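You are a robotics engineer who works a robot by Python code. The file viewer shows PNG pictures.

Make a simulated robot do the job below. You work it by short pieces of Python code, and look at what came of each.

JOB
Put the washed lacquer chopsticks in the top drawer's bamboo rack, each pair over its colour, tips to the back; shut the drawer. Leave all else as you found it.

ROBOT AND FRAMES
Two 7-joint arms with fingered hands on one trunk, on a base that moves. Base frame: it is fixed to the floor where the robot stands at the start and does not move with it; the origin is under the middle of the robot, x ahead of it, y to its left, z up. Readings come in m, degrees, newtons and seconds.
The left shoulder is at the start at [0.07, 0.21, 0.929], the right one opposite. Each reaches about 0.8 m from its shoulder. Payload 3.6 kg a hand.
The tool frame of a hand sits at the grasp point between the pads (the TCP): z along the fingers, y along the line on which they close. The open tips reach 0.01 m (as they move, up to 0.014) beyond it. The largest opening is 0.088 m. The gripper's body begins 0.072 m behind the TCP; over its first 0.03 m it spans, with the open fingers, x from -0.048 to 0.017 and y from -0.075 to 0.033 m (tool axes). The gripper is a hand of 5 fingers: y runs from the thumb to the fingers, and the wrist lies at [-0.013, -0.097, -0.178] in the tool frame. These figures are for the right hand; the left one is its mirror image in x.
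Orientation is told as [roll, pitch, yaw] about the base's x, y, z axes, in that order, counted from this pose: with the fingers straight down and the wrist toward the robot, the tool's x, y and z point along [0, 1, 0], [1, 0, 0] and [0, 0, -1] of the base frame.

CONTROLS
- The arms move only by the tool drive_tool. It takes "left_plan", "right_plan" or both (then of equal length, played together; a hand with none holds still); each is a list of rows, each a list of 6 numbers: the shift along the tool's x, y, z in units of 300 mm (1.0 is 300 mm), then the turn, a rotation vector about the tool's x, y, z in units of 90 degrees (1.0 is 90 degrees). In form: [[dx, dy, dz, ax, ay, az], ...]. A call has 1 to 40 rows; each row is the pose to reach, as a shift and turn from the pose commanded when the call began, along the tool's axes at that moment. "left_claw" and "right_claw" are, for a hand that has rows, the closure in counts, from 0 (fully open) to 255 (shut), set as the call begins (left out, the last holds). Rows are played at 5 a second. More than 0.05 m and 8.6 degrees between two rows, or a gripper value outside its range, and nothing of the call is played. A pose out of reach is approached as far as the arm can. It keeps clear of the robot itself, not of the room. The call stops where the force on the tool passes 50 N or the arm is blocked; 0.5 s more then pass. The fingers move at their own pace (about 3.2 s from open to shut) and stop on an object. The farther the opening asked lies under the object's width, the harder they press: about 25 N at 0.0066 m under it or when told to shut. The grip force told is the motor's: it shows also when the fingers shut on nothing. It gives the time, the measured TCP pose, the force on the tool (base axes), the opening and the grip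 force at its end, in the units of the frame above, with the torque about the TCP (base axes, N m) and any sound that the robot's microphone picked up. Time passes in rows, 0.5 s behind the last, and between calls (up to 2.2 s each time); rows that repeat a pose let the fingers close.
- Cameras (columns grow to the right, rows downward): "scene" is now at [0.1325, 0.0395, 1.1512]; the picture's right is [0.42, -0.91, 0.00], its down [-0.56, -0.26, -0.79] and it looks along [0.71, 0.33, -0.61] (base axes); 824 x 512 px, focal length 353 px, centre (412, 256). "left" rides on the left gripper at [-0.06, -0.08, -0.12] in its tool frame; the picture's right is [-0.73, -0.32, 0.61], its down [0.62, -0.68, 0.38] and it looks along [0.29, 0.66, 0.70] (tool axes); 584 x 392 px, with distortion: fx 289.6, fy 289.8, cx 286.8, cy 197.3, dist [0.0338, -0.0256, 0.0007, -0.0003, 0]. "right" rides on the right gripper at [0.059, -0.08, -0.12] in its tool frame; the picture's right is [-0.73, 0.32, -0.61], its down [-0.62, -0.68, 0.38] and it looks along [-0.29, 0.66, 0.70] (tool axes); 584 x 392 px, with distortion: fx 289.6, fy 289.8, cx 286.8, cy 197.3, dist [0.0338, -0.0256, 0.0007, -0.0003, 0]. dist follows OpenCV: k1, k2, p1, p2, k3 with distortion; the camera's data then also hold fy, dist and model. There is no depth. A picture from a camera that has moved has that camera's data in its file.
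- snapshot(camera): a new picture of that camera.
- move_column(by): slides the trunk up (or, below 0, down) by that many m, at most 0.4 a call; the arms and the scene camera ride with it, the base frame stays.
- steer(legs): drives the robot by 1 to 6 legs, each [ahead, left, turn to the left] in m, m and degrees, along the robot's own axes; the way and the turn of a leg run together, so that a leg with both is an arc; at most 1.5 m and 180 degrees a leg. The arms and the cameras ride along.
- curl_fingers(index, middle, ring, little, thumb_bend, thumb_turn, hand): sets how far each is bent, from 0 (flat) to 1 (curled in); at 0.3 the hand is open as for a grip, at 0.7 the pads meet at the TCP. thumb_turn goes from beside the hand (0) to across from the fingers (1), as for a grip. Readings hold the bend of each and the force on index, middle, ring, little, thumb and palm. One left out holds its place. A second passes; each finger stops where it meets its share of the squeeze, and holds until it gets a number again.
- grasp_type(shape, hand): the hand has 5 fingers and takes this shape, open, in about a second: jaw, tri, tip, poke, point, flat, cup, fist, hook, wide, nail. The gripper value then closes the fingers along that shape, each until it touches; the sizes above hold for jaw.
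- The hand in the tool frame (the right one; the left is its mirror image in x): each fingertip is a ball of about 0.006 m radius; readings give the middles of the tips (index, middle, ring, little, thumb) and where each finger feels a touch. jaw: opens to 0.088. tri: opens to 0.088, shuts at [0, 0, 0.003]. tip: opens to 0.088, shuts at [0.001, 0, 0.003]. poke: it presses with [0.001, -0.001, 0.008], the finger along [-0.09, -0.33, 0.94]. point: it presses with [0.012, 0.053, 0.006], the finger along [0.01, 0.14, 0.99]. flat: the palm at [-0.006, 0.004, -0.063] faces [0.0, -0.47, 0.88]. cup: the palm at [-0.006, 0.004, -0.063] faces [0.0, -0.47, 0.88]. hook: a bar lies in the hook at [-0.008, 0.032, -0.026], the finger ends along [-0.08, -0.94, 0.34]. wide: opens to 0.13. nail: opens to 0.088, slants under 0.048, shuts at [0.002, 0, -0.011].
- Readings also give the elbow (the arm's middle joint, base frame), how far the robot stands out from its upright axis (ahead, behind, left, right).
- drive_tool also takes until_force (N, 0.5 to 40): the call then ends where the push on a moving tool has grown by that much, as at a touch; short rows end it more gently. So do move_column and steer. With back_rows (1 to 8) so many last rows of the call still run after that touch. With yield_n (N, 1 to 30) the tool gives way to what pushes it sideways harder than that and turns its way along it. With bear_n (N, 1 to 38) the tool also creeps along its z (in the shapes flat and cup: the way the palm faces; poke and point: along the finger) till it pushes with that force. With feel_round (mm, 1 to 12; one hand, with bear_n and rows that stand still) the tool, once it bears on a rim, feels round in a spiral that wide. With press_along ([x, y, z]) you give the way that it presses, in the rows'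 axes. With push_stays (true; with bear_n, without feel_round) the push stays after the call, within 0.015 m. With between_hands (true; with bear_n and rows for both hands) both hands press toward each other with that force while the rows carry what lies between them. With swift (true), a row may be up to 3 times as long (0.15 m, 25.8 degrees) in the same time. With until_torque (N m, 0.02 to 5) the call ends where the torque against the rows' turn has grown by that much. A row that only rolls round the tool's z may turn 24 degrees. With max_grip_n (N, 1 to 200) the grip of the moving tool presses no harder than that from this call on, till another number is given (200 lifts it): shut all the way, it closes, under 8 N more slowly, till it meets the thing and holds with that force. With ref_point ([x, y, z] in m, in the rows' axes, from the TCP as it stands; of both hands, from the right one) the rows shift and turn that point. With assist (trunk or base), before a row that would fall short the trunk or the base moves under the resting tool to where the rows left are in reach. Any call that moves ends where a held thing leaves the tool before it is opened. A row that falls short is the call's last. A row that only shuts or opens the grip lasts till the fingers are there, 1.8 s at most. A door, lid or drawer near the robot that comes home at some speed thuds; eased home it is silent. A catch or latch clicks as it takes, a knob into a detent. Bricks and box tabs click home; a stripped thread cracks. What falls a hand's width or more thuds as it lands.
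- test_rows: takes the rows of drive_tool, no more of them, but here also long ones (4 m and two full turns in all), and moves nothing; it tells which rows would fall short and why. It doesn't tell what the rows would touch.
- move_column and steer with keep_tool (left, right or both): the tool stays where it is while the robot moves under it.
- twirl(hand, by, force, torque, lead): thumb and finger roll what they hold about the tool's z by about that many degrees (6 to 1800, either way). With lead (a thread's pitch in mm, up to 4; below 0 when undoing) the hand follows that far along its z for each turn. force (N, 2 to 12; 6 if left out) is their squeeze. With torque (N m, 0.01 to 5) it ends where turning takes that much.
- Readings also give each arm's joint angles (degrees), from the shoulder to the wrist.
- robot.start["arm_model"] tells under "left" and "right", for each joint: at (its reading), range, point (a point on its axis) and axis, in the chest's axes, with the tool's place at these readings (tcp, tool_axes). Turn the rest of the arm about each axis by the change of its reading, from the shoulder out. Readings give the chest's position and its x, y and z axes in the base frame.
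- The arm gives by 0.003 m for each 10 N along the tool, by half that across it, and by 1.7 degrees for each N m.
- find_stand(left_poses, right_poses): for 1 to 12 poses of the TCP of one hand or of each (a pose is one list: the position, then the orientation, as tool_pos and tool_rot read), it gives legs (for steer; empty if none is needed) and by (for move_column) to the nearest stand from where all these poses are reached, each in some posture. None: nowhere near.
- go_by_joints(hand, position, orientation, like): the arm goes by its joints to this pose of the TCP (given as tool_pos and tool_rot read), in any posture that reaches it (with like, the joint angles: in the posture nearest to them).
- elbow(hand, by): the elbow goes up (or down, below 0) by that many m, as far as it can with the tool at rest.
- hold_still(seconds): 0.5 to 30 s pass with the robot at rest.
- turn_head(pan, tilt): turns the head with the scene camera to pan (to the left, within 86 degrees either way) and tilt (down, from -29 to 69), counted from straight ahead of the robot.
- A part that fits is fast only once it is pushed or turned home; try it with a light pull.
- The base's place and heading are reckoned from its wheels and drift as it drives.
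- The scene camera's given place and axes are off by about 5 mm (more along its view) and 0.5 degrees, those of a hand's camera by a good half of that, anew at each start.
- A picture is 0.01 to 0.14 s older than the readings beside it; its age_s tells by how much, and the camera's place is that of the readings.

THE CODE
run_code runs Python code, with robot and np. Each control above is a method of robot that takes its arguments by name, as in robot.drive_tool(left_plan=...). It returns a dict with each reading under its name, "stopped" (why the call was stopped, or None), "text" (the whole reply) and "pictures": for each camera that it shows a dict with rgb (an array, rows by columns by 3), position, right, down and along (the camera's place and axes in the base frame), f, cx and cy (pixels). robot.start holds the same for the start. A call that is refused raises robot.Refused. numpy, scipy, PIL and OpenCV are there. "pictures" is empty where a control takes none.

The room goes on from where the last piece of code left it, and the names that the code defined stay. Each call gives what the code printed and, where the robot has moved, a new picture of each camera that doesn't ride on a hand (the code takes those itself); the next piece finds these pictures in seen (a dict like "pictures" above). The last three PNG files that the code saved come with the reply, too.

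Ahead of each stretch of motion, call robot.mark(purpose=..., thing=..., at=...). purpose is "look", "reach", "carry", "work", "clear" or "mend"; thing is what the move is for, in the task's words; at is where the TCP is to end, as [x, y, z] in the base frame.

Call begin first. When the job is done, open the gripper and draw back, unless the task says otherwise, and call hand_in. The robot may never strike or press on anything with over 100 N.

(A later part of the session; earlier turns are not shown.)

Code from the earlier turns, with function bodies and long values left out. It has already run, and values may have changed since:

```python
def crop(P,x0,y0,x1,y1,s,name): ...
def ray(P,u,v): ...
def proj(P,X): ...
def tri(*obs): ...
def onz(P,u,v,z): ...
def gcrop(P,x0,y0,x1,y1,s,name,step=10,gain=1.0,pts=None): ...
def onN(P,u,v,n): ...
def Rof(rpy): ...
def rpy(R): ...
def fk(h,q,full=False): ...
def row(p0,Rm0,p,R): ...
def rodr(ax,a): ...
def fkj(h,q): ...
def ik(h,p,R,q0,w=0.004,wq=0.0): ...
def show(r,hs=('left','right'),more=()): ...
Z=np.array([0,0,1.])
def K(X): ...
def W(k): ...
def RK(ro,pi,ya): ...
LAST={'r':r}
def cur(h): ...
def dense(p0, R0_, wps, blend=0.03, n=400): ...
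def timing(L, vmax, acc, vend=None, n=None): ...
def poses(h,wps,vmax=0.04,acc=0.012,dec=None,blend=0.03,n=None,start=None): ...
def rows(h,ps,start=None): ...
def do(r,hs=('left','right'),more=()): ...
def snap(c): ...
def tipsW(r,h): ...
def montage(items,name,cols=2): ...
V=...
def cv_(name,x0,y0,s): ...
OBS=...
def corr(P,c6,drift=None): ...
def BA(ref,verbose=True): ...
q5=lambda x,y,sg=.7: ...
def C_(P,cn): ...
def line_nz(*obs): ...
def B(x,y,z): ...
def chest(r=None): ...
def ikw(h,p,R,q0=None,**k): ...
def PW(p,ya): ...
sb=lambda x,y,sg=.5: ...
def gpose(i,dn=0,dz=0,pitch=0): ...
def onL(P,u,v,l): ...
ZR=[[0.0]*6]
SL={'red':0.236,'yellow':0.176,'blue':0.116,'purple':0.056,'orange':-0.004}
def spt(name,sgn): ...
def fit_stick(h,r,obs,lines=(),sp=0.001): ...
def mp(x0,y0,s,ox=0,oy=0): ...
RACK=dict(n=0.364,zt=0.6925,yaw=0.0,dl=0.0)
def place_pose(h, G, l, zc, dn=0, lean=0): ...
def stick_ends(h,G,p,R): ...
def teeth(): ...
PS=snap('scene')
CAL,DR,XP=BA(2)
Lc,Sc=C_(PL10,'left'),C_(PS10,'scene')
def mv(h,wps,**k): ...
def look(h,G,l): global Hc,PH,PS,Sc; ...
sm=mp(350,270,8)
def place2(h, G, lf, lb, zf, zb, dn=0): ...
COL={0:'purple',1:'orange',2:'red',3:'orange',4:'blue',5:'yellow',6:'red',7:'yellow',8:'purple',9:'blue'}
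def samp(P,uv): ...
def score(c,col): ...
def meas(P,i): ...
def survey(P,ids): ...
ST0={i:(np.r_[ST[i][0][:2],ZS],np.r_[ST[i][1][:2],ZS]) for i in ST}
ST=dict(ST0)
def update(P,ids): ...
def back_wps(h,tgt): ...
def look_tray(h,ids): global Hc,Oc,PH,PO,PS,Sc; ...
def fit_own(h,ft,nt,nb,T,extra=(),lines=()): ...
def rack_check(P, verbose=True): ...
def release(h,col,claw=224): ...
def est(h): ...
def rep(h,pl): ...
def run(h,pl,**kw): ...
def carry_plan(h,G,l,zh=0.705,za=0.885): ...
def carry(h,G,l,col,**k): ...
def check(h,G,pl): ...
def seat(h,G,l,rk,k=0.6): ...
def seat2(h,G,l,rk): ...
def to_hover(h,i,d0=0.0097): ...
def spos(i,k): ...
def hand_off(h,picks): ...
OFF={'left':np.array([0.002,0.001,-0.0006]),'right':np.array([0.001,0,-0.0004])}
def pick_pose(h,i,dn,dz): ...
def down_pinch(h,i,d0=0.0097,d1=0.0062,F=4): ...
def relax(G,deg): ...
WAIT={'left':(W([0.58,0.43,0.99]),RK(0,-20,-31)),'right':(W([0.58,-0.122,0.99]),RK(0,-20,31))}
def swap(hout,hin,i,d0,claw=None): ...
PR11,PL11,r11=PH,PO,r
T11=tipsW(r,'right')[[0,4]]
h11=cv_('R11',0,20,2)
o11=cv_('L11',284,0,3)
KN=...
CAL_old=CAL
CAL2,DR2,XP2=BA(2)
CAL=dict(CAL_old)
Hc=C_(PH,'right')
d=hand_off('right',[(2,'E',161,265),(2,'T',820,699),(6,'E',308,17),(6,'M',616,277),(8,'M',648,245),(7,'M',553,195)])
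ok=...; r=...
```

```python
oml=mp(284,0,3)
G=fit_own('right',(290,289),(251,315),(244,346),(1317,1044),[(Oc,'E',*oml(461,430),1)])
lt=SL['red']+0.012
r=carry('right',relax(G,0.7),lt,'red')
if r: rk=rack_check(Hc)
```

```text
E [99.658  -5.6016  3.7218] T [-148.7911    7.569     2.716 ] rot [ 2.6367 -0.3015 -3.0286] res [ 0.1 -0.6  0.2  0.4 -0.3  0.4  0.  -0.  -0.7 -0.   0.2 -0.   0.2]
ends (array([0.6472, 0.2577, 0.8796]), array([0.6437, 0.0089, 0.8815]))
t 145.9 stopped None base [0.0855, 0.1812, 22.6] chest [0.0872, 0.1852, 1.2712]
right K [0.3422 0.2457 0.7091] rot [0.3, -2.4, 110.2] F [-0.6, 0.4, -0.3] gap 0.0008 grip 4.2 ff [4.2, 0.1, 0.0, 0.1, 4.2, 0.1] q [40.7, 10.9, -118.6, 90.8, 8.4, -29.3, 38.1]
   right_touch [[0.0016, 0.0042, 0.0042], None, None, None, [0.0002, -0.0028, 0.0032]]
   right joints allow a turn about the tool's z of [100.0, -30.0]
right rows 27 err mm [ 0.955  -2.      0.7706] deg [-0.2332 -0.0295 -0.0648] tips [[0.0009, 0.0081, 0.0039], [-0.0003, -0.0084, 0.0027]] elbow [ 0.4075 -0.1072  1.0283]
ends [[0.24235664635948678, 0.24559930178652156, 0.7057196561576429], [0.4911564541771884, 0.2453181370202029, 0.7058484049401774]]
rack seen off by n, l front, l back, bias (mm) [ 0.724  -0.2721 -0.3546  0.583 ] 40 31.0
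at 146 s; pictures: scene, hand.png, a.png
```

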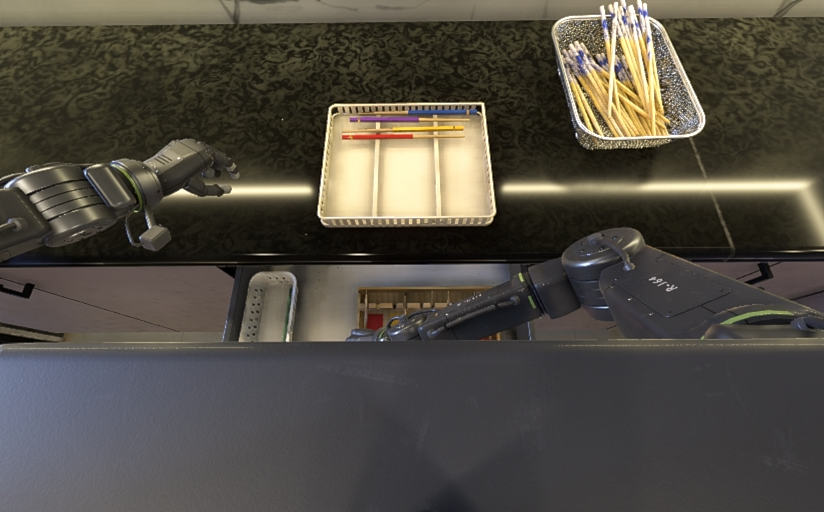

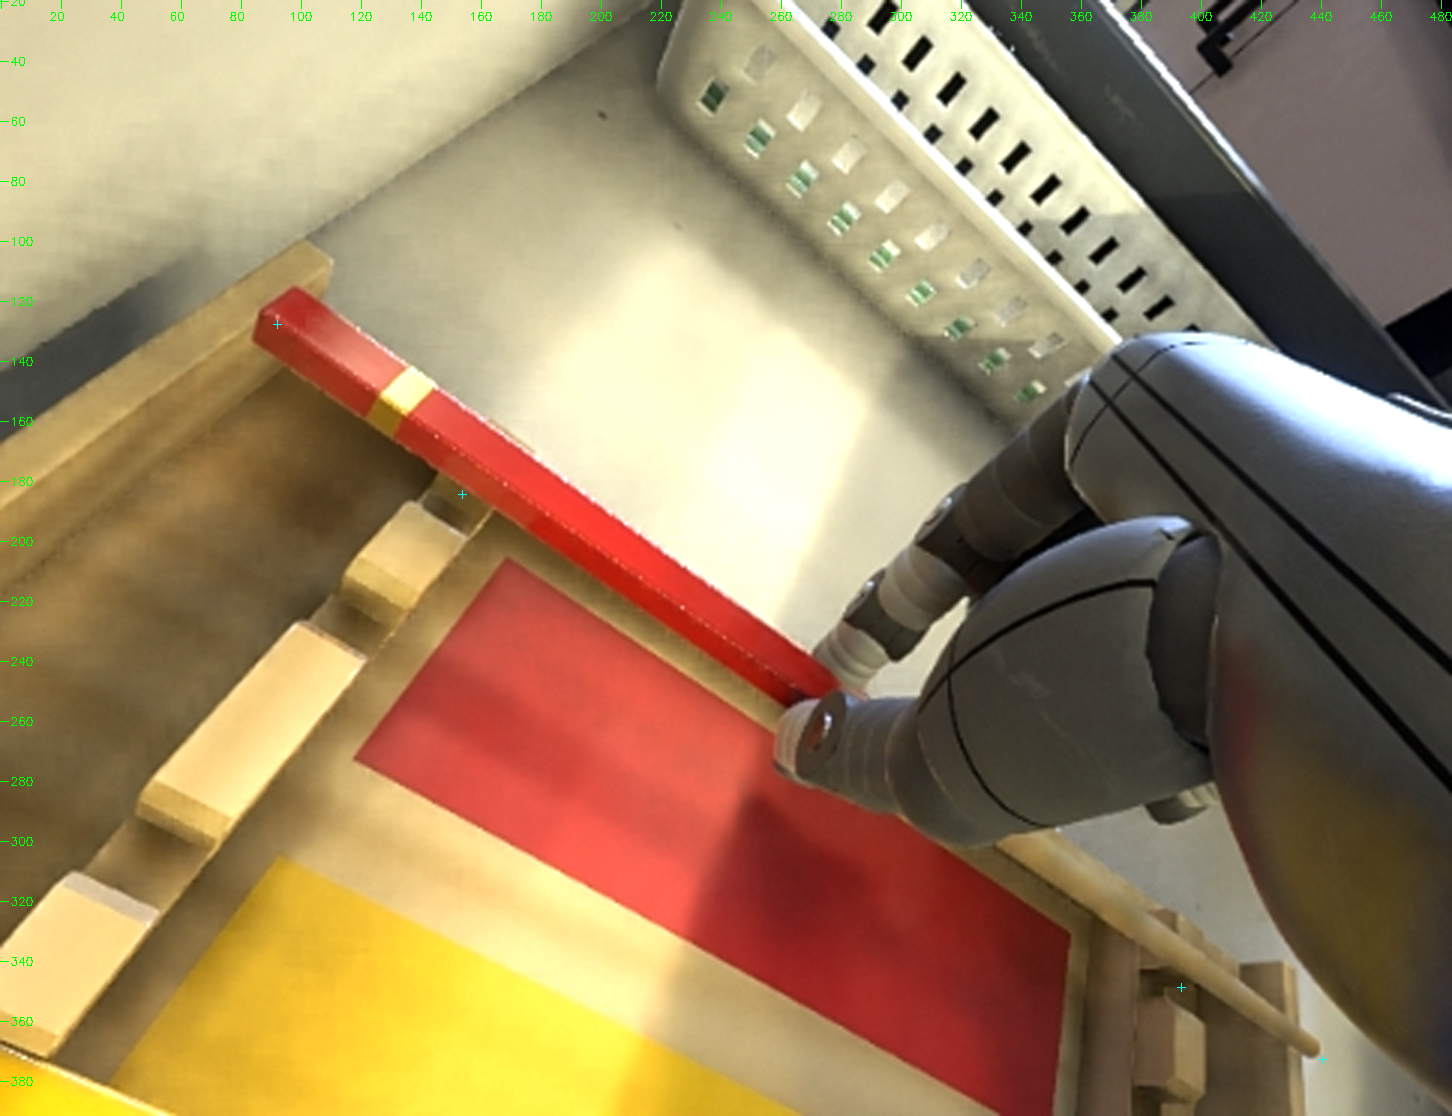

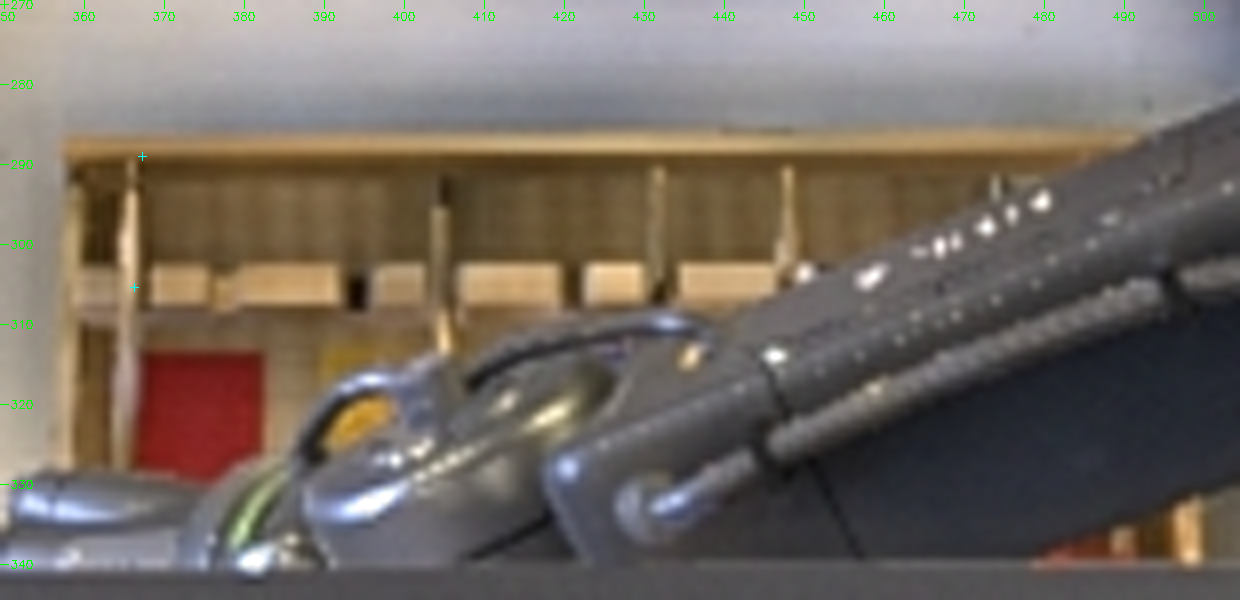

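```python
G=fit_own('right',(297,285),(258,310),(251,341),(1316,1050),lines=[(Sc,*sm(132,175),.001),(Sc,*sm(125,400),.001)])
r=seat('right',G,lt,rk);look('right',G,lt)
```

```text
E [100.9563  -3.7806   2.7826] T [-147.5959    7.3005    3.4488] rot [ 2.4122  0.0997 -2.5556] res [ 0.2 -0.8  0.2  0.5 -0.4  0.4  0.  -0.4  1.   0.1 -0.8  0.3  0.2]
ends (array([0.2411, 0.2462, 0.7067]), array([0.4899, 0.2469, 0.7052]))
t 147.4 stopped stopped in row 5 (right hand): the force on the tool changed by as much as was asked; the commanded pose now lies on the row's line, as far along as the tool got base [0.0855, 0.1812, 22.6] chest [0.0873, 0.1852, 1.2712]
right K [0.3423 0.2479 0.6974] rot [-1.6, -2.3, 110.2] F [0.2, -1.3, 0.0] gap 0.0022 grip 4.3 ff [4.3, 0.0, 0.0, 0.0, 4.9, 0.0] q [38.2, 10.5, -117.7, 88.1, 5.2, -29.0, 37.6]
   right_touch [[0.0018, 0.0043, 0.0029], None, None, None, [0.0014, -0.0041, 0.0026]]
   right joints allow a turn about the tool's z of [100.0, -30.0]
   stopped in row 5 (right hand) the force on the tool changed by as much as was asked; the commanded pose now lies on the row's line, as far along as the tool got
right rows 6 err mm [-0.7273  1.4741  7.0073] deg [-0.1808 -1.2344  0.089 ] tips [[0.0009, 0.0064, 0.0038], [0.0008, -0.0077, 0.004]] elbow [ 0.3992 -0.1041  1.021 ]
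ends [[0.24135296300723533, 0.24858396884780629, 0.6916524055229769], [0.4900620316460254, 0.24898988221927382, 0.6983661534450003]]
at 147 s; pictures: scene, hand.png, a.png
```

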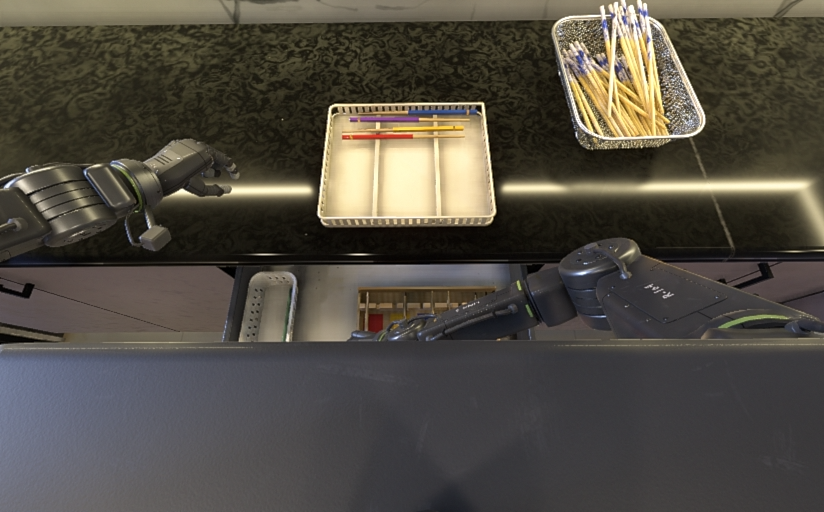

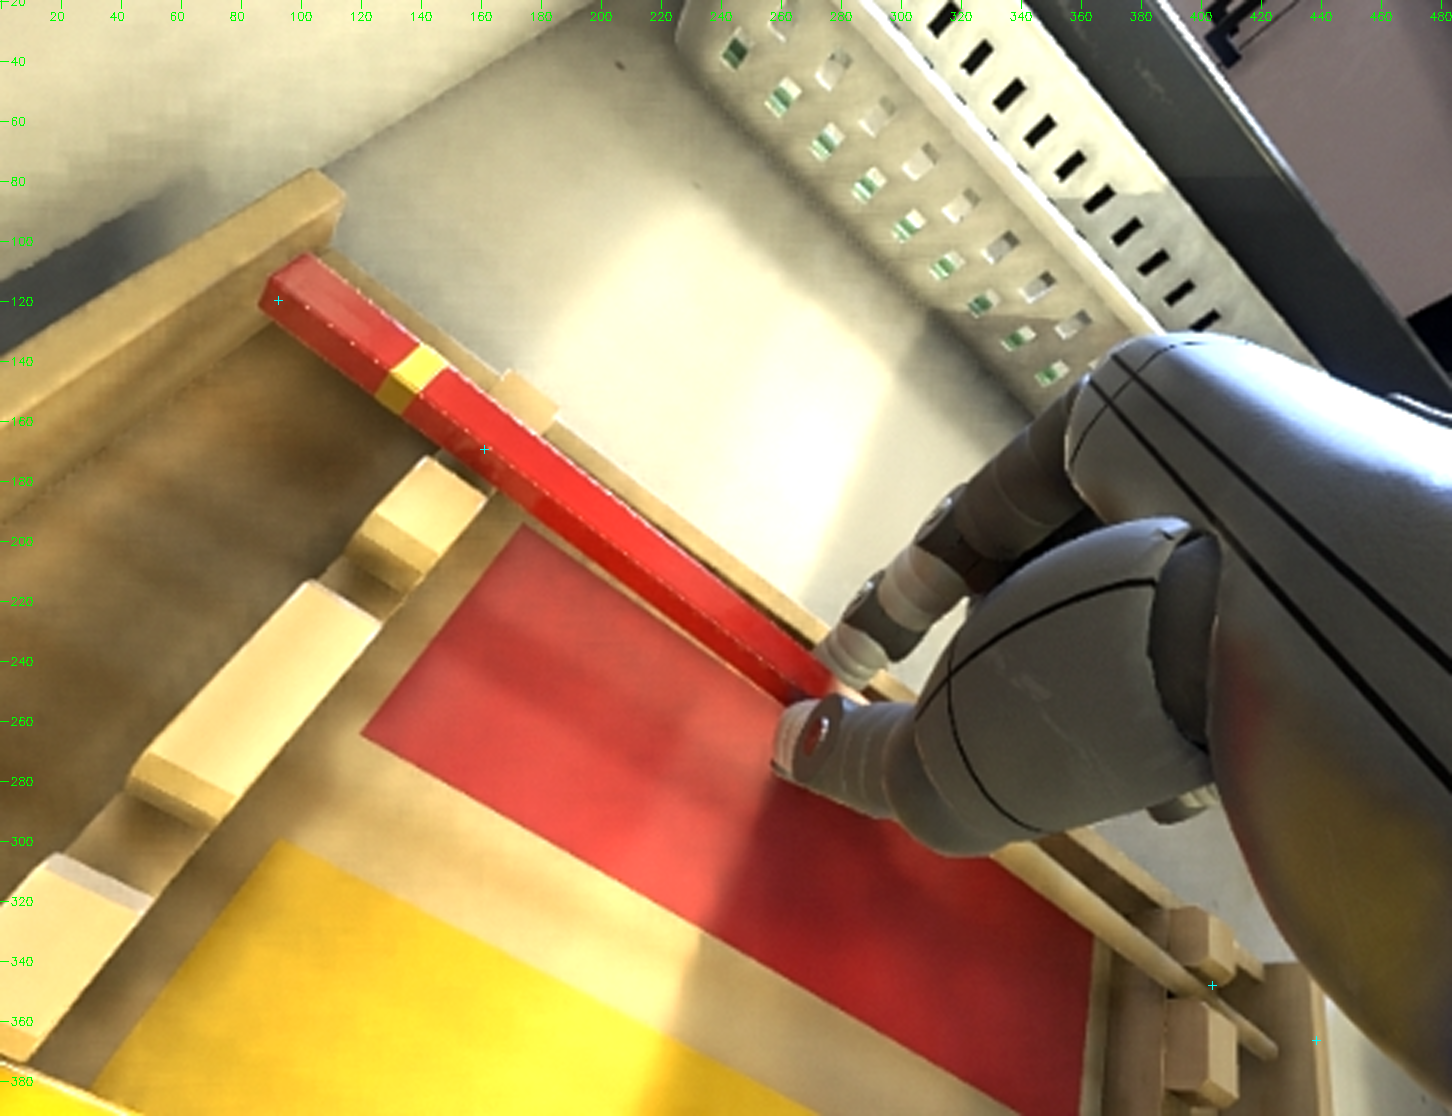

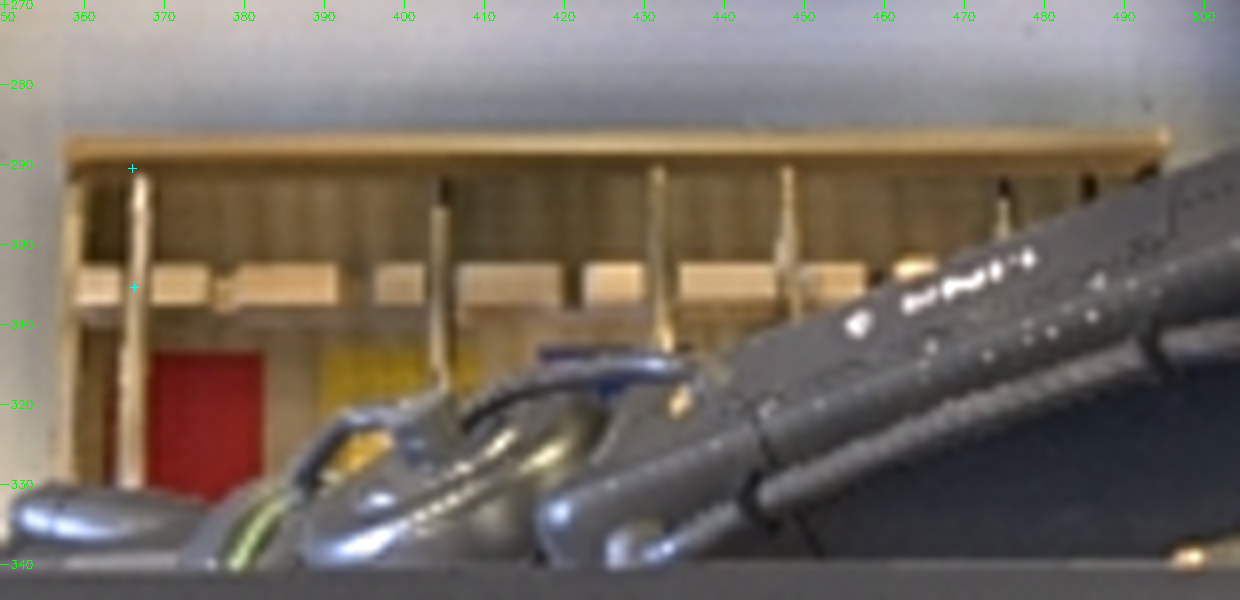

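```python
rk=rack_check(Hc)
G=fit_own('right',(309,252),(269,275),(259,305),(1274,1054),lines=[(Sc,*sm(141,200),.001),(Sc,*sm(132,400),.001)])
def seat3(h,G,l,rk):
    lf,lb,dn=l+rk[1]*0.8,l+rk[2]*0.6,rk[0]*0.8
    E,T=stick_ends(h,G,*cur(h));Fr=E+(T-E)*(0.274-E[0])/(T[0]-E[0]);dn0=(E[0]+T[0])/2-0.3658;dn=np.clip(dn0,dn-0.001,dn+0.001);print('front at',Fr,lf+RACK['dl'])
    wps=[place2(h,G,lf,lb,Fr[2],0.6885,dn),place2(h,G,lf,lb,0.687,0.688,dn)]
    return run(h,poses(h,wps,vmax=0.005,acc=0.003,dec=0.003,blend=0.001),until_force=3)
r=seat3('right',G,lt,rk);look('right',G,lt)
```

```text
rack seen off by n, l front, l back, bias (mm) [ 0.8287 -0.6982 -0.4237  0.6948] 29 26.0
E [101.0887  -3.4998  -2.0295] T [-147.1085    4.22     13.4628] rot [ 1.8362  3.5417 -1.8363] res [ 0.2 -1.2  0.3  0.5 -0.5  0.7  0.2 -0.6  1.2  0.3 -0.3 -0.3  0.2]
ends (array([0.2411, 0.2487, 0.6965]), array([0.4897, 0.2463, 0.6882]))
front at [0.274  0.2484 0.6954] 0.24694146719405963
t 149.0 stopped None base [0.0855, 0.1812, 22.6] chest [0.0872, 0.1851, 1.2713]
right K [0.3408 0.248  0.6897] rot [-3.3, -2.4, 110.7] F [-0.1, -0.5, 0.6] gap 0.0024 grip 4.1 ff [4.7, 0.0, 0.1, 0.0, 4.5, 0.0] q [36.7, 10.4, -117.2, 86.9, 2.6, -29.3, 37.2]
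   right_touch [[0.001, 0.004, 0.0038], None, None, None, [0.0005, -0.0022, 0.0029]]
   right joints allow a turn about the tool's z of [100.0, -30.0]
right rows 5 err mm [-1.3505  0.71   -1.9547] deg [ 0.515   0.5089 -0.2065] tips [[0.001, 0.0076, 0.0041], [0.0017, -0.0078, 0.0017]] elbow [ 0.3917 -0.1028  1.017 ]
ends [[0.23967491186232343, 0.24800123771988303, 0.6857637905764816], [0.48847296665671425, 0.24751447936949122, 0.684908807047032]]
at 149 s; pictures: scene, hand.png, a.png
```

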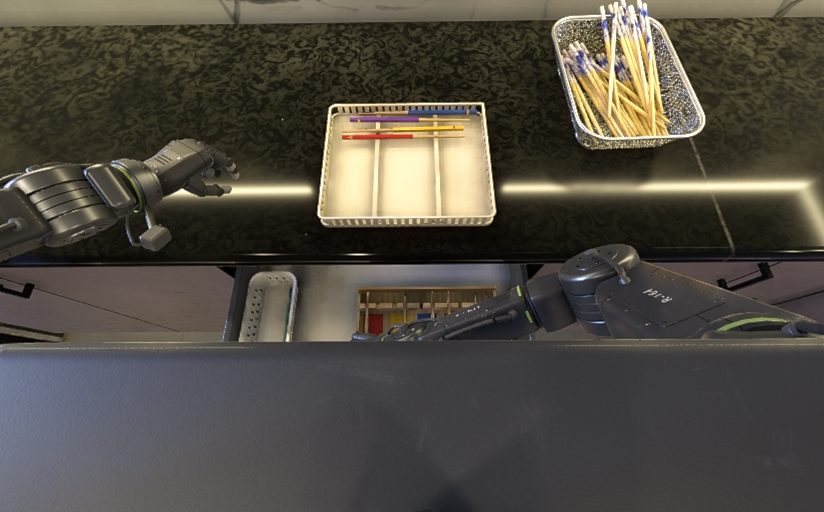

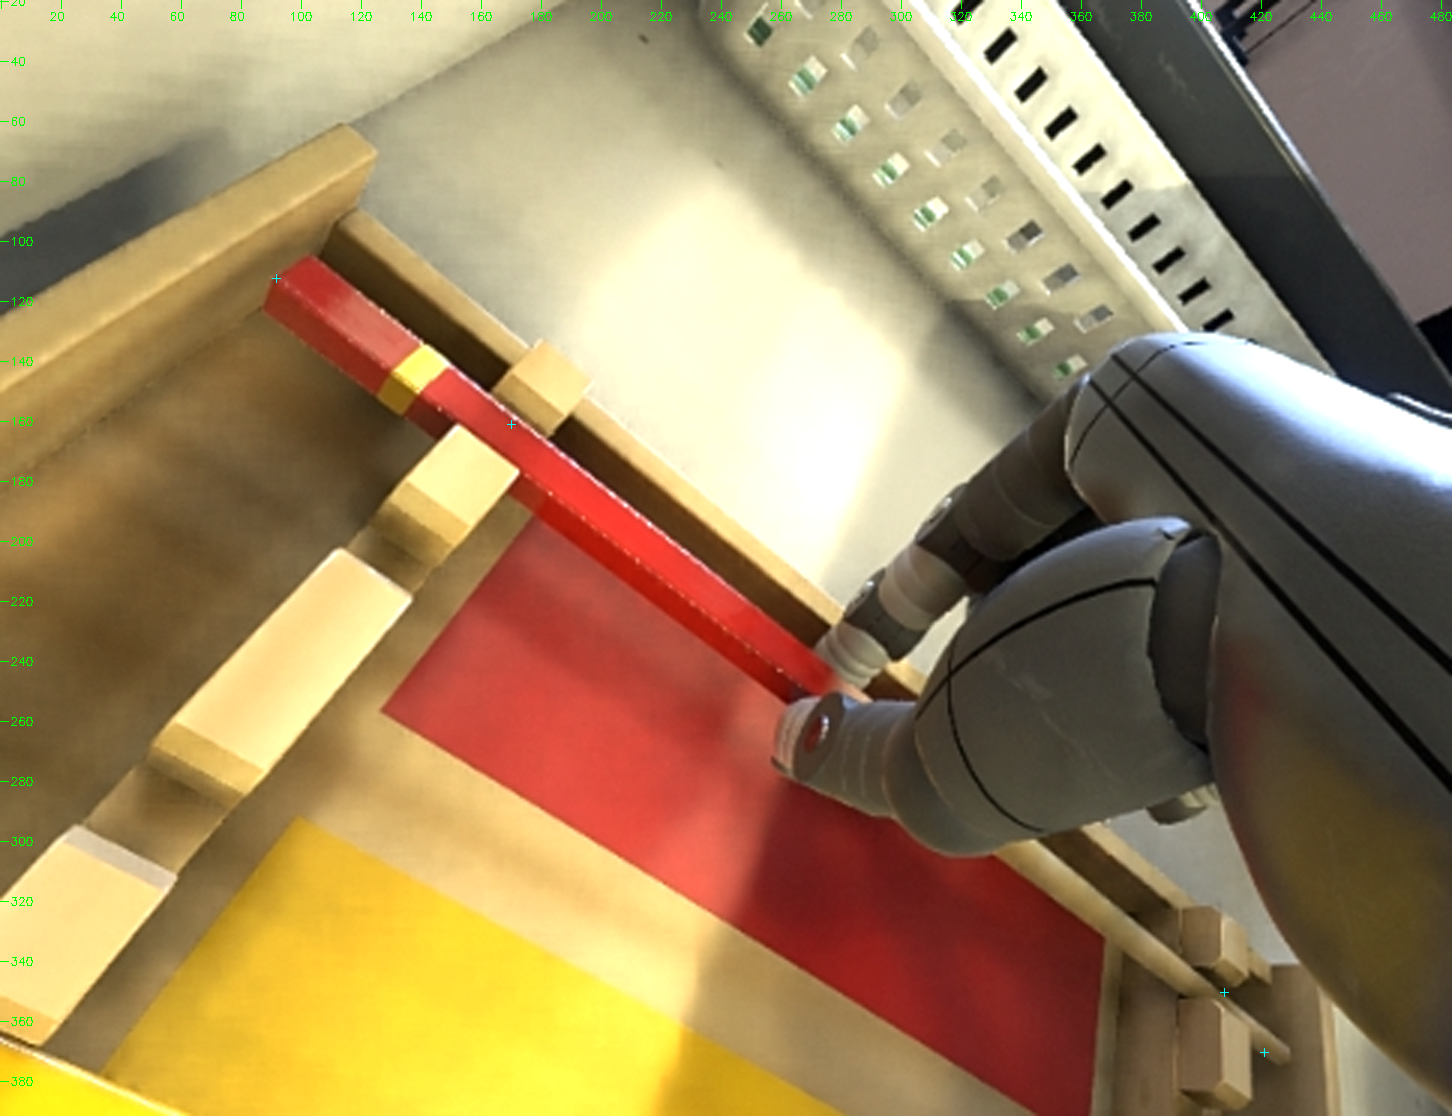

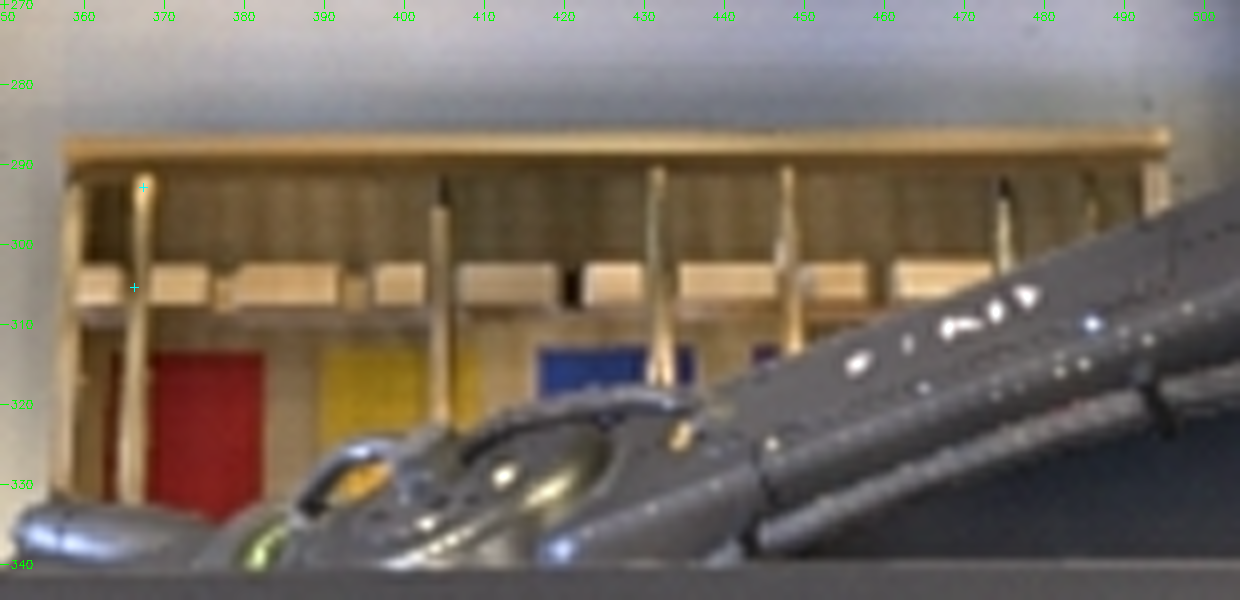

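```python
update(Sc,[6,7,8])
r,ok=release('right','red',226)
if ok:
    r=to_hover('right',6,0.0087);look_tray('right',[6,7,8])
    gcrop(PS,350,270,505,345,6,'a.png',gain=1.5)
```

```text
6 red [0.7589 0.185  0.8807] yaw 0.8 moved -0.8 1.6
7 yellow [0.777  0.1438 0.8807] yaw 1.2 moved 0.2 -0.1
8 purple [0.8021 0.172  0.8807] yaw -0.8 moved 0.3 -1.1
t 150.5 stopped None base [0.0855, 0.1812, 22.6] chest [0.0871, 0.1851, 1.2712]
right K [0.3407 0.2477 0.6894] rot [-3.4, -2.3, 110.8] F [-0.5, 0.1, 0.2] gap 0.0088 grip 0.1 ff [0.1, 0.0, 0.0, 0.0, 0.0, 0.0] q [36.6, 10.5, -117.2, 86.9, 2.5, -29.3, 37.2]
   left_mean force [0.02, -0.15, 0.22]
   right_mean force [-0.15, 0.0, 0.34]
   right joints allow a turn about the tool's z of [100.0, -30.0]
tips [[0.0006, 0.0111, 0.0039], [0.001, -0.0114, 0.0029]]
t 155.4 stopped None base [0.0855, 0.1812, 22.6] chest [0.0867, 0.187, 1.2713]
right K [0.7582 0.1837 0.9044] rot [-0.2, -3.9, 21.2] F [-0.6, -0.1, -0.1] gap 0.0087 grip 0.1 ff [0.0, 0.0, 0.0, 0.0, 0.1, 0.1] q [62.0, 5.1, -84.2, 67.5, 23.1, -67.7, 75.3]
   right joints allow a turn about the tool's z of [50.0, -90.0]
right rows 22 err mm [ 1.3955 -1.8039 -1.9928] deg [-0.1968  0.1053  0.2388] tips [[0.0006, 0.0111, 0.0039], [0.001, -0.0114, 0.0029]] elbow [ 0.4946 -0.0749  1.1312]
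at 155 s; pictures: scene, hand.png, other.png, a.png
```

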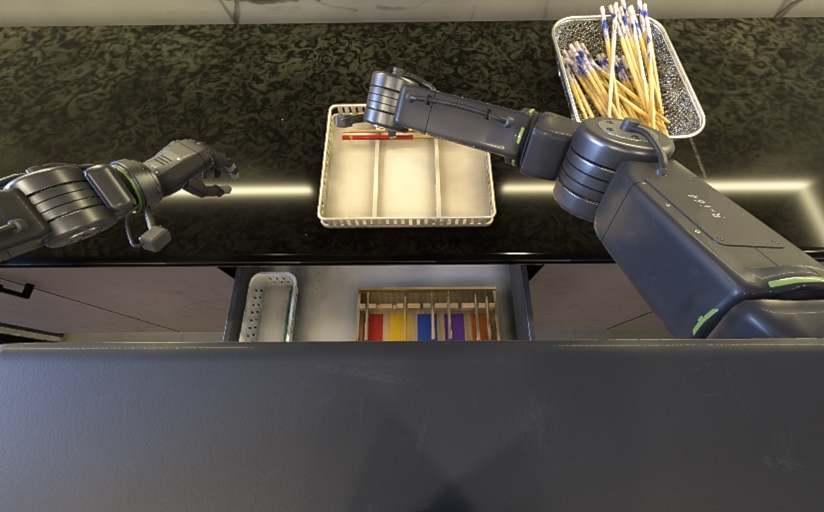

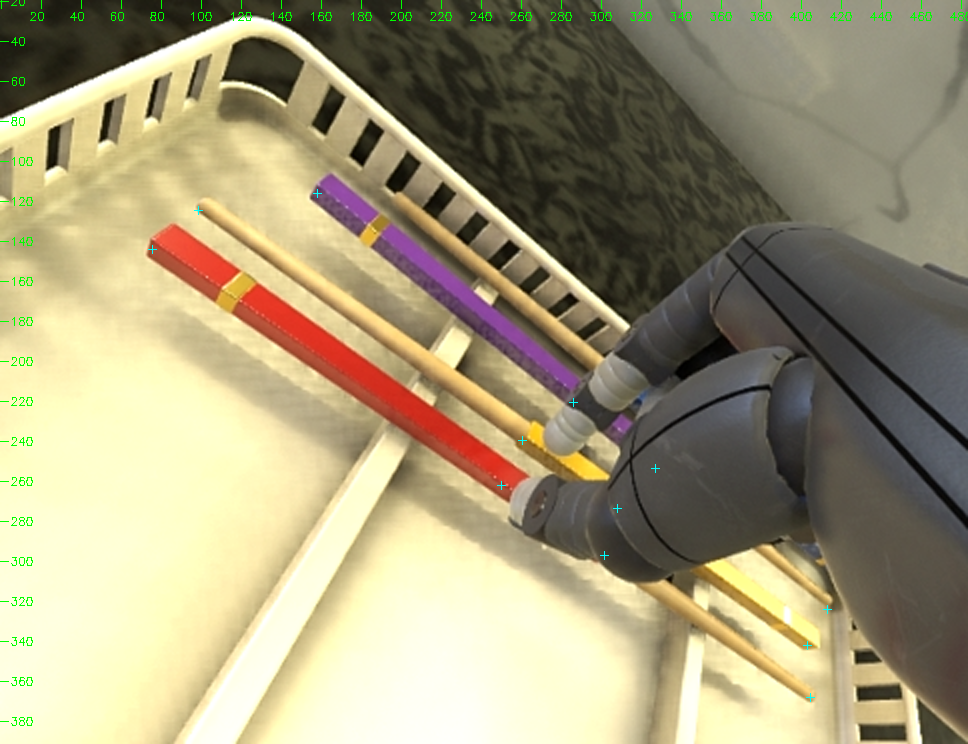

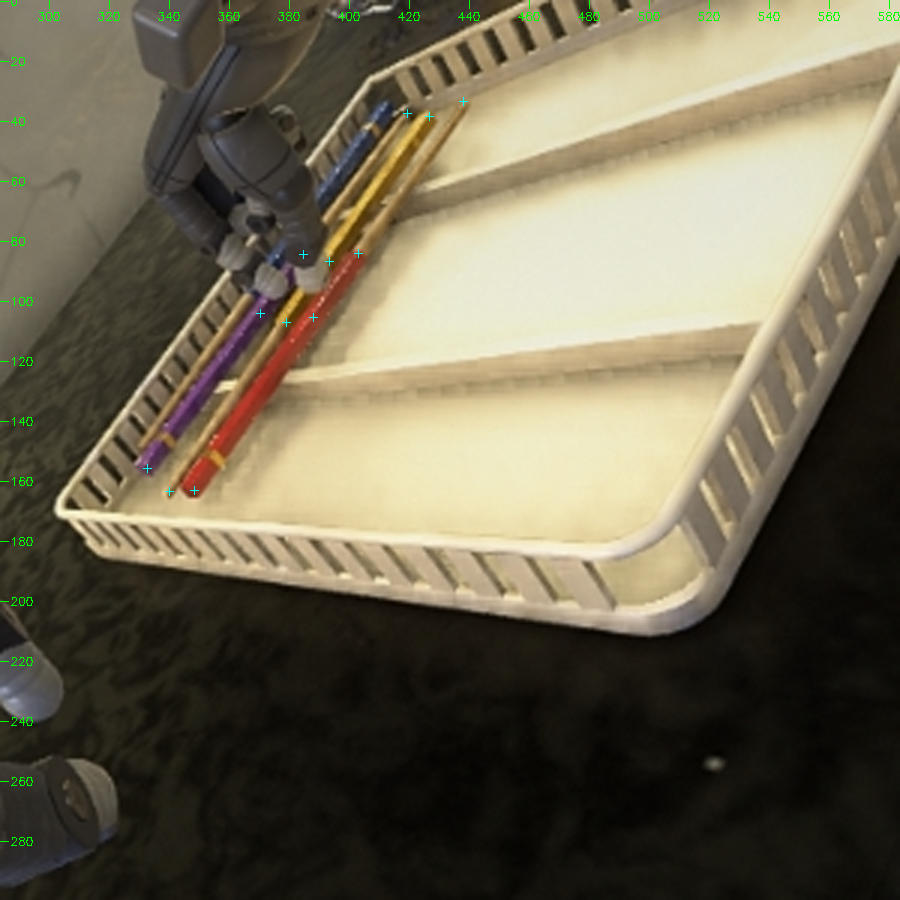

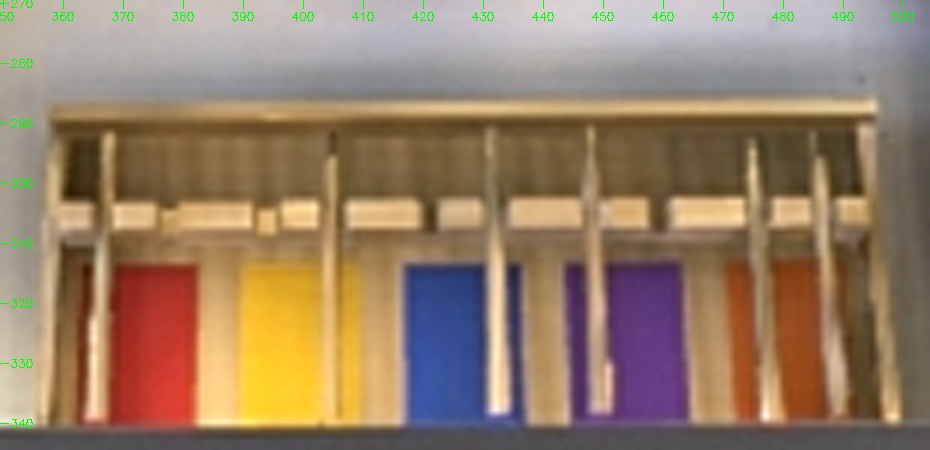

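```python
for i in (6,7,8): ST[i]=ST0[i]
d=hand_off('right',[(6,'E',159,239),(6,'T',812,697),(7,'T',202,203),(7,'E',816,640),(7,'M',527,433),(8,'E',321,186),(8,'T',830,602),(9,'T',397,197)])
OFF['right']=0.8*d
def scoop_pinch(h,i,path,F=4):
    wps=[pick_pose(h,i,a,b) for a,b in path]
    r=run(h,poses(h,wps,vmax=0.005,acc=0.004,dec=0.002,blend=0.001),until_force=4)
    if r is None or r['stopped']: return r,False
    print('tips',K(tipsW(r,h)[[0,4]]).round(4).tolist())
    r=do(robot.drive_tool(**{h+'_plan':ZR,h+'_claw':255},max_grip_n=F),(h,),(h+'_fingertips',))
    return r,r[h+'_grip_force']>F*0.6
r,ok=scoop_pinch('right',6,[(0.0088,0.012),(0.0088,0.0055),(0.0052,0.0032),(0.004,0)])
look_tray('right',[7,8]);gcrop(PH,0,20,484,392,3,'hand.png',step=20,gain=1.0)
```

```text
tray seen off by [1.4873 0.3709 1.6665] [ 0.2  0.2  1.2  0.3  0.7 -0.2 -2.4  0.5 -0.4  0.6 -0.3  0.6  0.2  0.3  0.3 -2.1  0.5  0.1  0.6]
t 157.3 stopped None base [0.0855, 0.1812, 22.6] chest [0.0867, 0.187, 1.2713]
right K [0.7532 0.1838 0.884 ] rot [0.1, -3.8, 20.1] F [0.9, -0.3, 0.4] gap 0.0087 grip 0.0 ff [0.1, 0.0, 0.0, 0.0, 0.0, 0.0] q [59.9, 4.2, -84.6, 65.6, 21.0, -66.4, 77.0]
   right joints allow a turn about the tool's z of [50.0, -50.0]
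right rows 6 err mm [ 0.5878 -1.9131 -1.1141] deg [ 0.1079  0.1957 -0.2707] tips [[0.0006, 0.0111, 0.0039], [0.001, -0.0114, 0.0029]] elbow [ 0.4879 -0.0673  1.1174]
tips [[0.7645, 0.1839, 0.8808], [0.742, 0.1853, 0.8804]]
t 158.6 stopped None base [0.0855, 0.1812, 22.6] chest [0.0867, 0.187, 1.2713]
right K [0.7531 0.1839 0.8839] rot [0.0, -3.8, 20.1] F [1.2, 0.4, -0.9] gap 0.0023 grip 4.8 ff [4.0, 0.0, 0.0, 0.0, 4.0, 0.0] q [59.9, 4.2, -84.6, 65.5, 21.0, -66.4, 77.0]
   left_mean force [-0.23, -0.13, 0.05]
   right_mean force [0.03, -0.17, 0.13]
   right_touch [[-0.0001, 0.0033, 0.0039], None, None, None, [0.0002, -0.0035, 0.0022]]
   right joints allow a turn about the tool's z of [50.0, -50.0]
right_fingertips [[0.0014, 0.0069, 0.0037], [-0.007, -0.0035, -0.0452], [-0.0213, -0.0053, -0.0513], [-0.0304, -0.0054, -0.056], [0.0004, -0.0091, 0.0019]]
at 159 s; pictures: scene, other.png, hand.png
```

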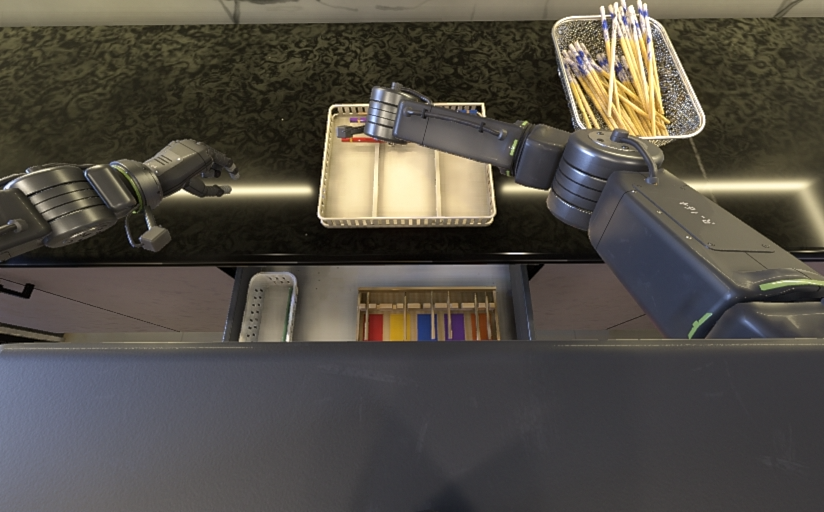

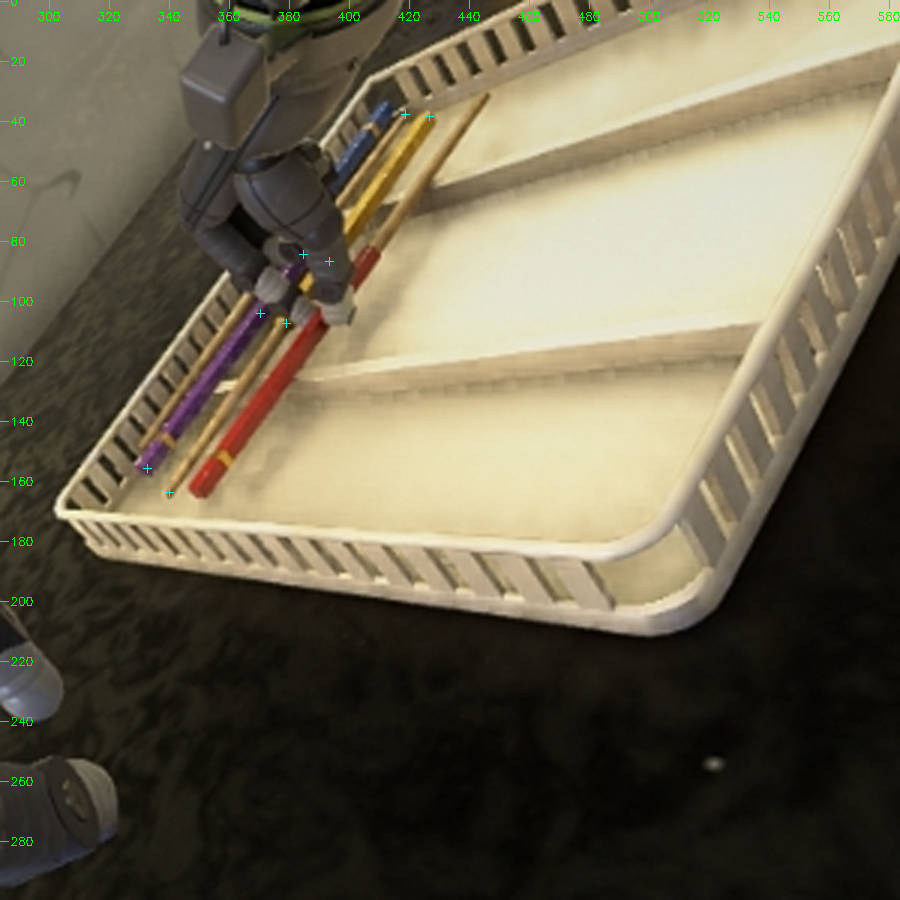

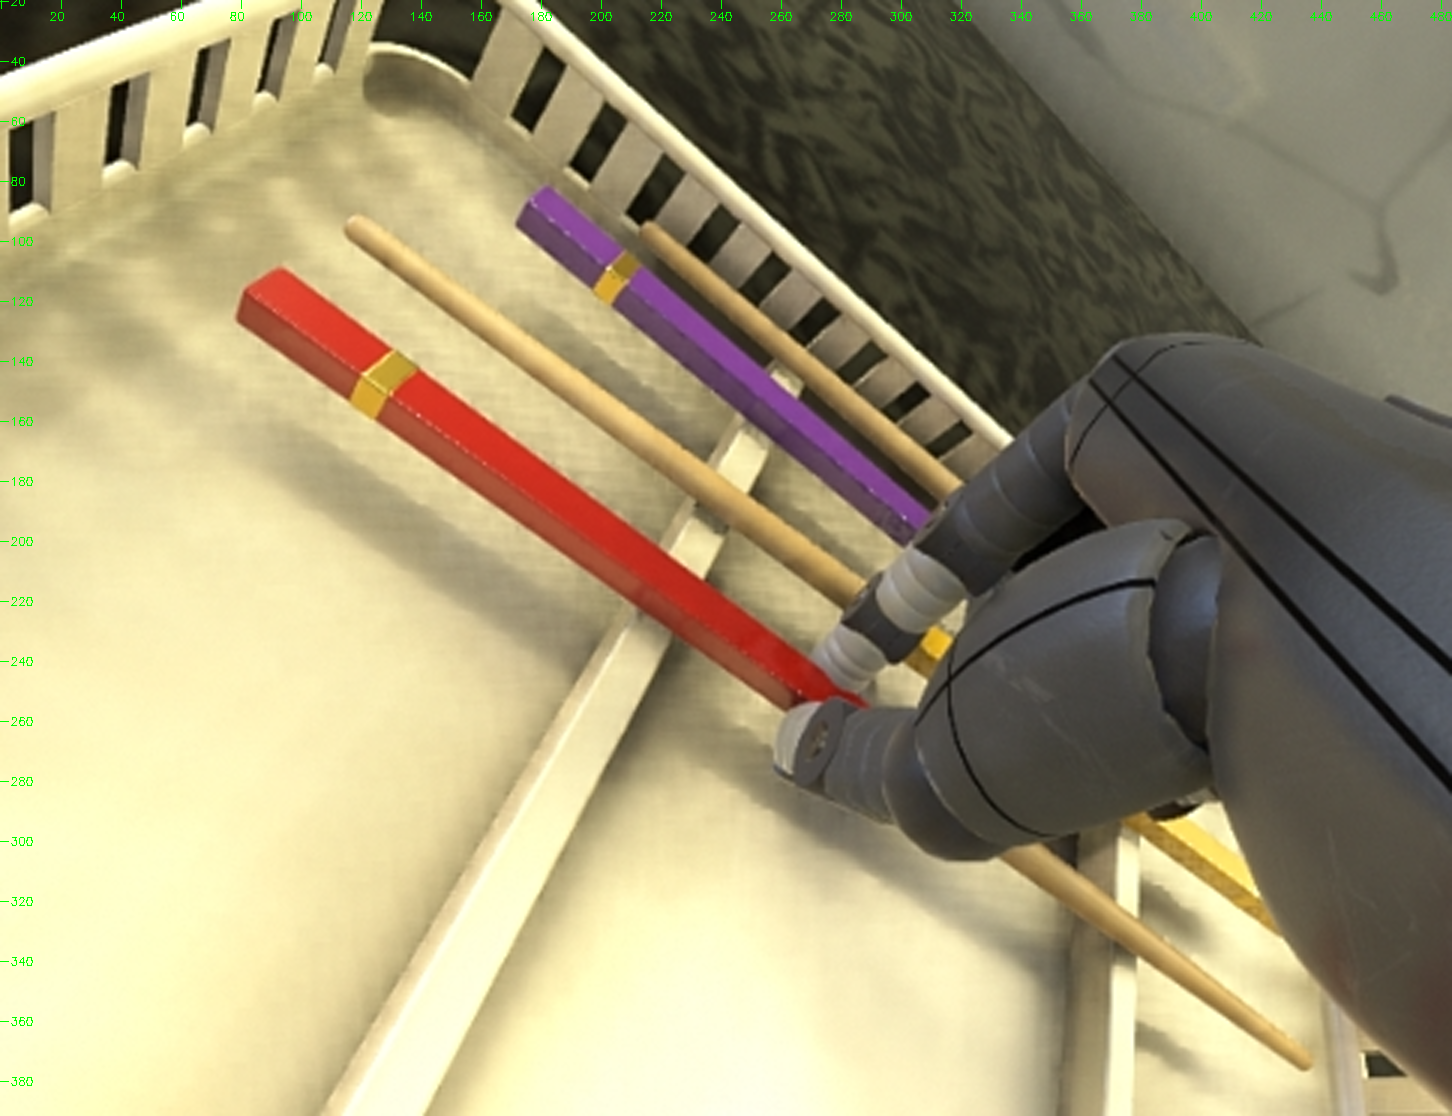

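```python
G=fit_own('right',(282,265),(242,290),(235,320),(1308,1064),[(Oc,'E',*oml(199,493),1)])
lt=SL['red']-0.012
r=carry('right',relax(G,0.2),lt,'red')
if r: rk=rack_check(Hc)
```

```text
E [104.7312  -2.9864   3.1131] T [-144.0014    2.8029    3.1962] rot [ 1.6435  0.     -1.3335] res [ 0.2 -0.6 -0.1  0.  -0.2  0.7  0.1  0.1 -0.5 -0.3 -0.5 -0.3  0.1]
ends (array([0.7549, 0.2887, 0.8806]), array([0.7498, 0.0399, 0.8809]))
t 164.6 stopped None base [0.0855, 0.1812, 22.6] chest [0.0856, 0.1849, 1.2707]
right K [0.347  0.2275 0.7104] rot [-0.1, -2.0, 111.5] F [0.0, 0.0, 0.0] gap 0.0023 grip 4.3 ff [3.9, 0.0, 0.0, 0.0, 4.0, 0.1] q [42.1, 13.9, -119.2, 93.3, 9.4, -28.4, 35.7]
   right_touch [[0.0011, 0.0024, 0.0031], None, None, None, [-0.0003, -0.0035, 0.0036]]
   right joints allow a turn about the tool's z of [110.0, -30.0]
right rows 27 err mm [0.8114 3.5699 2.2375] deg [ 0.3543 -0.1202  0.0302] tips [[0.0014, 0.0069, 0.0037], [0.0004, -0.0091, 0.0019]] elbow [ 0.4125 -0.1219  1.034 ]
ends [[0.24221853342612681, 0.22703493845664469, 0.7070146651882753], [0.49101795104620694, 0.2271644269779525, 0.7075371827782185]]
rack seen off by n, l front, l back, bias (mm) [ 0.8575 -2.1258 -1.7628 -0.0029] 27 25.0
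at 165 s; pictures: scene, hand.png, a.png
```

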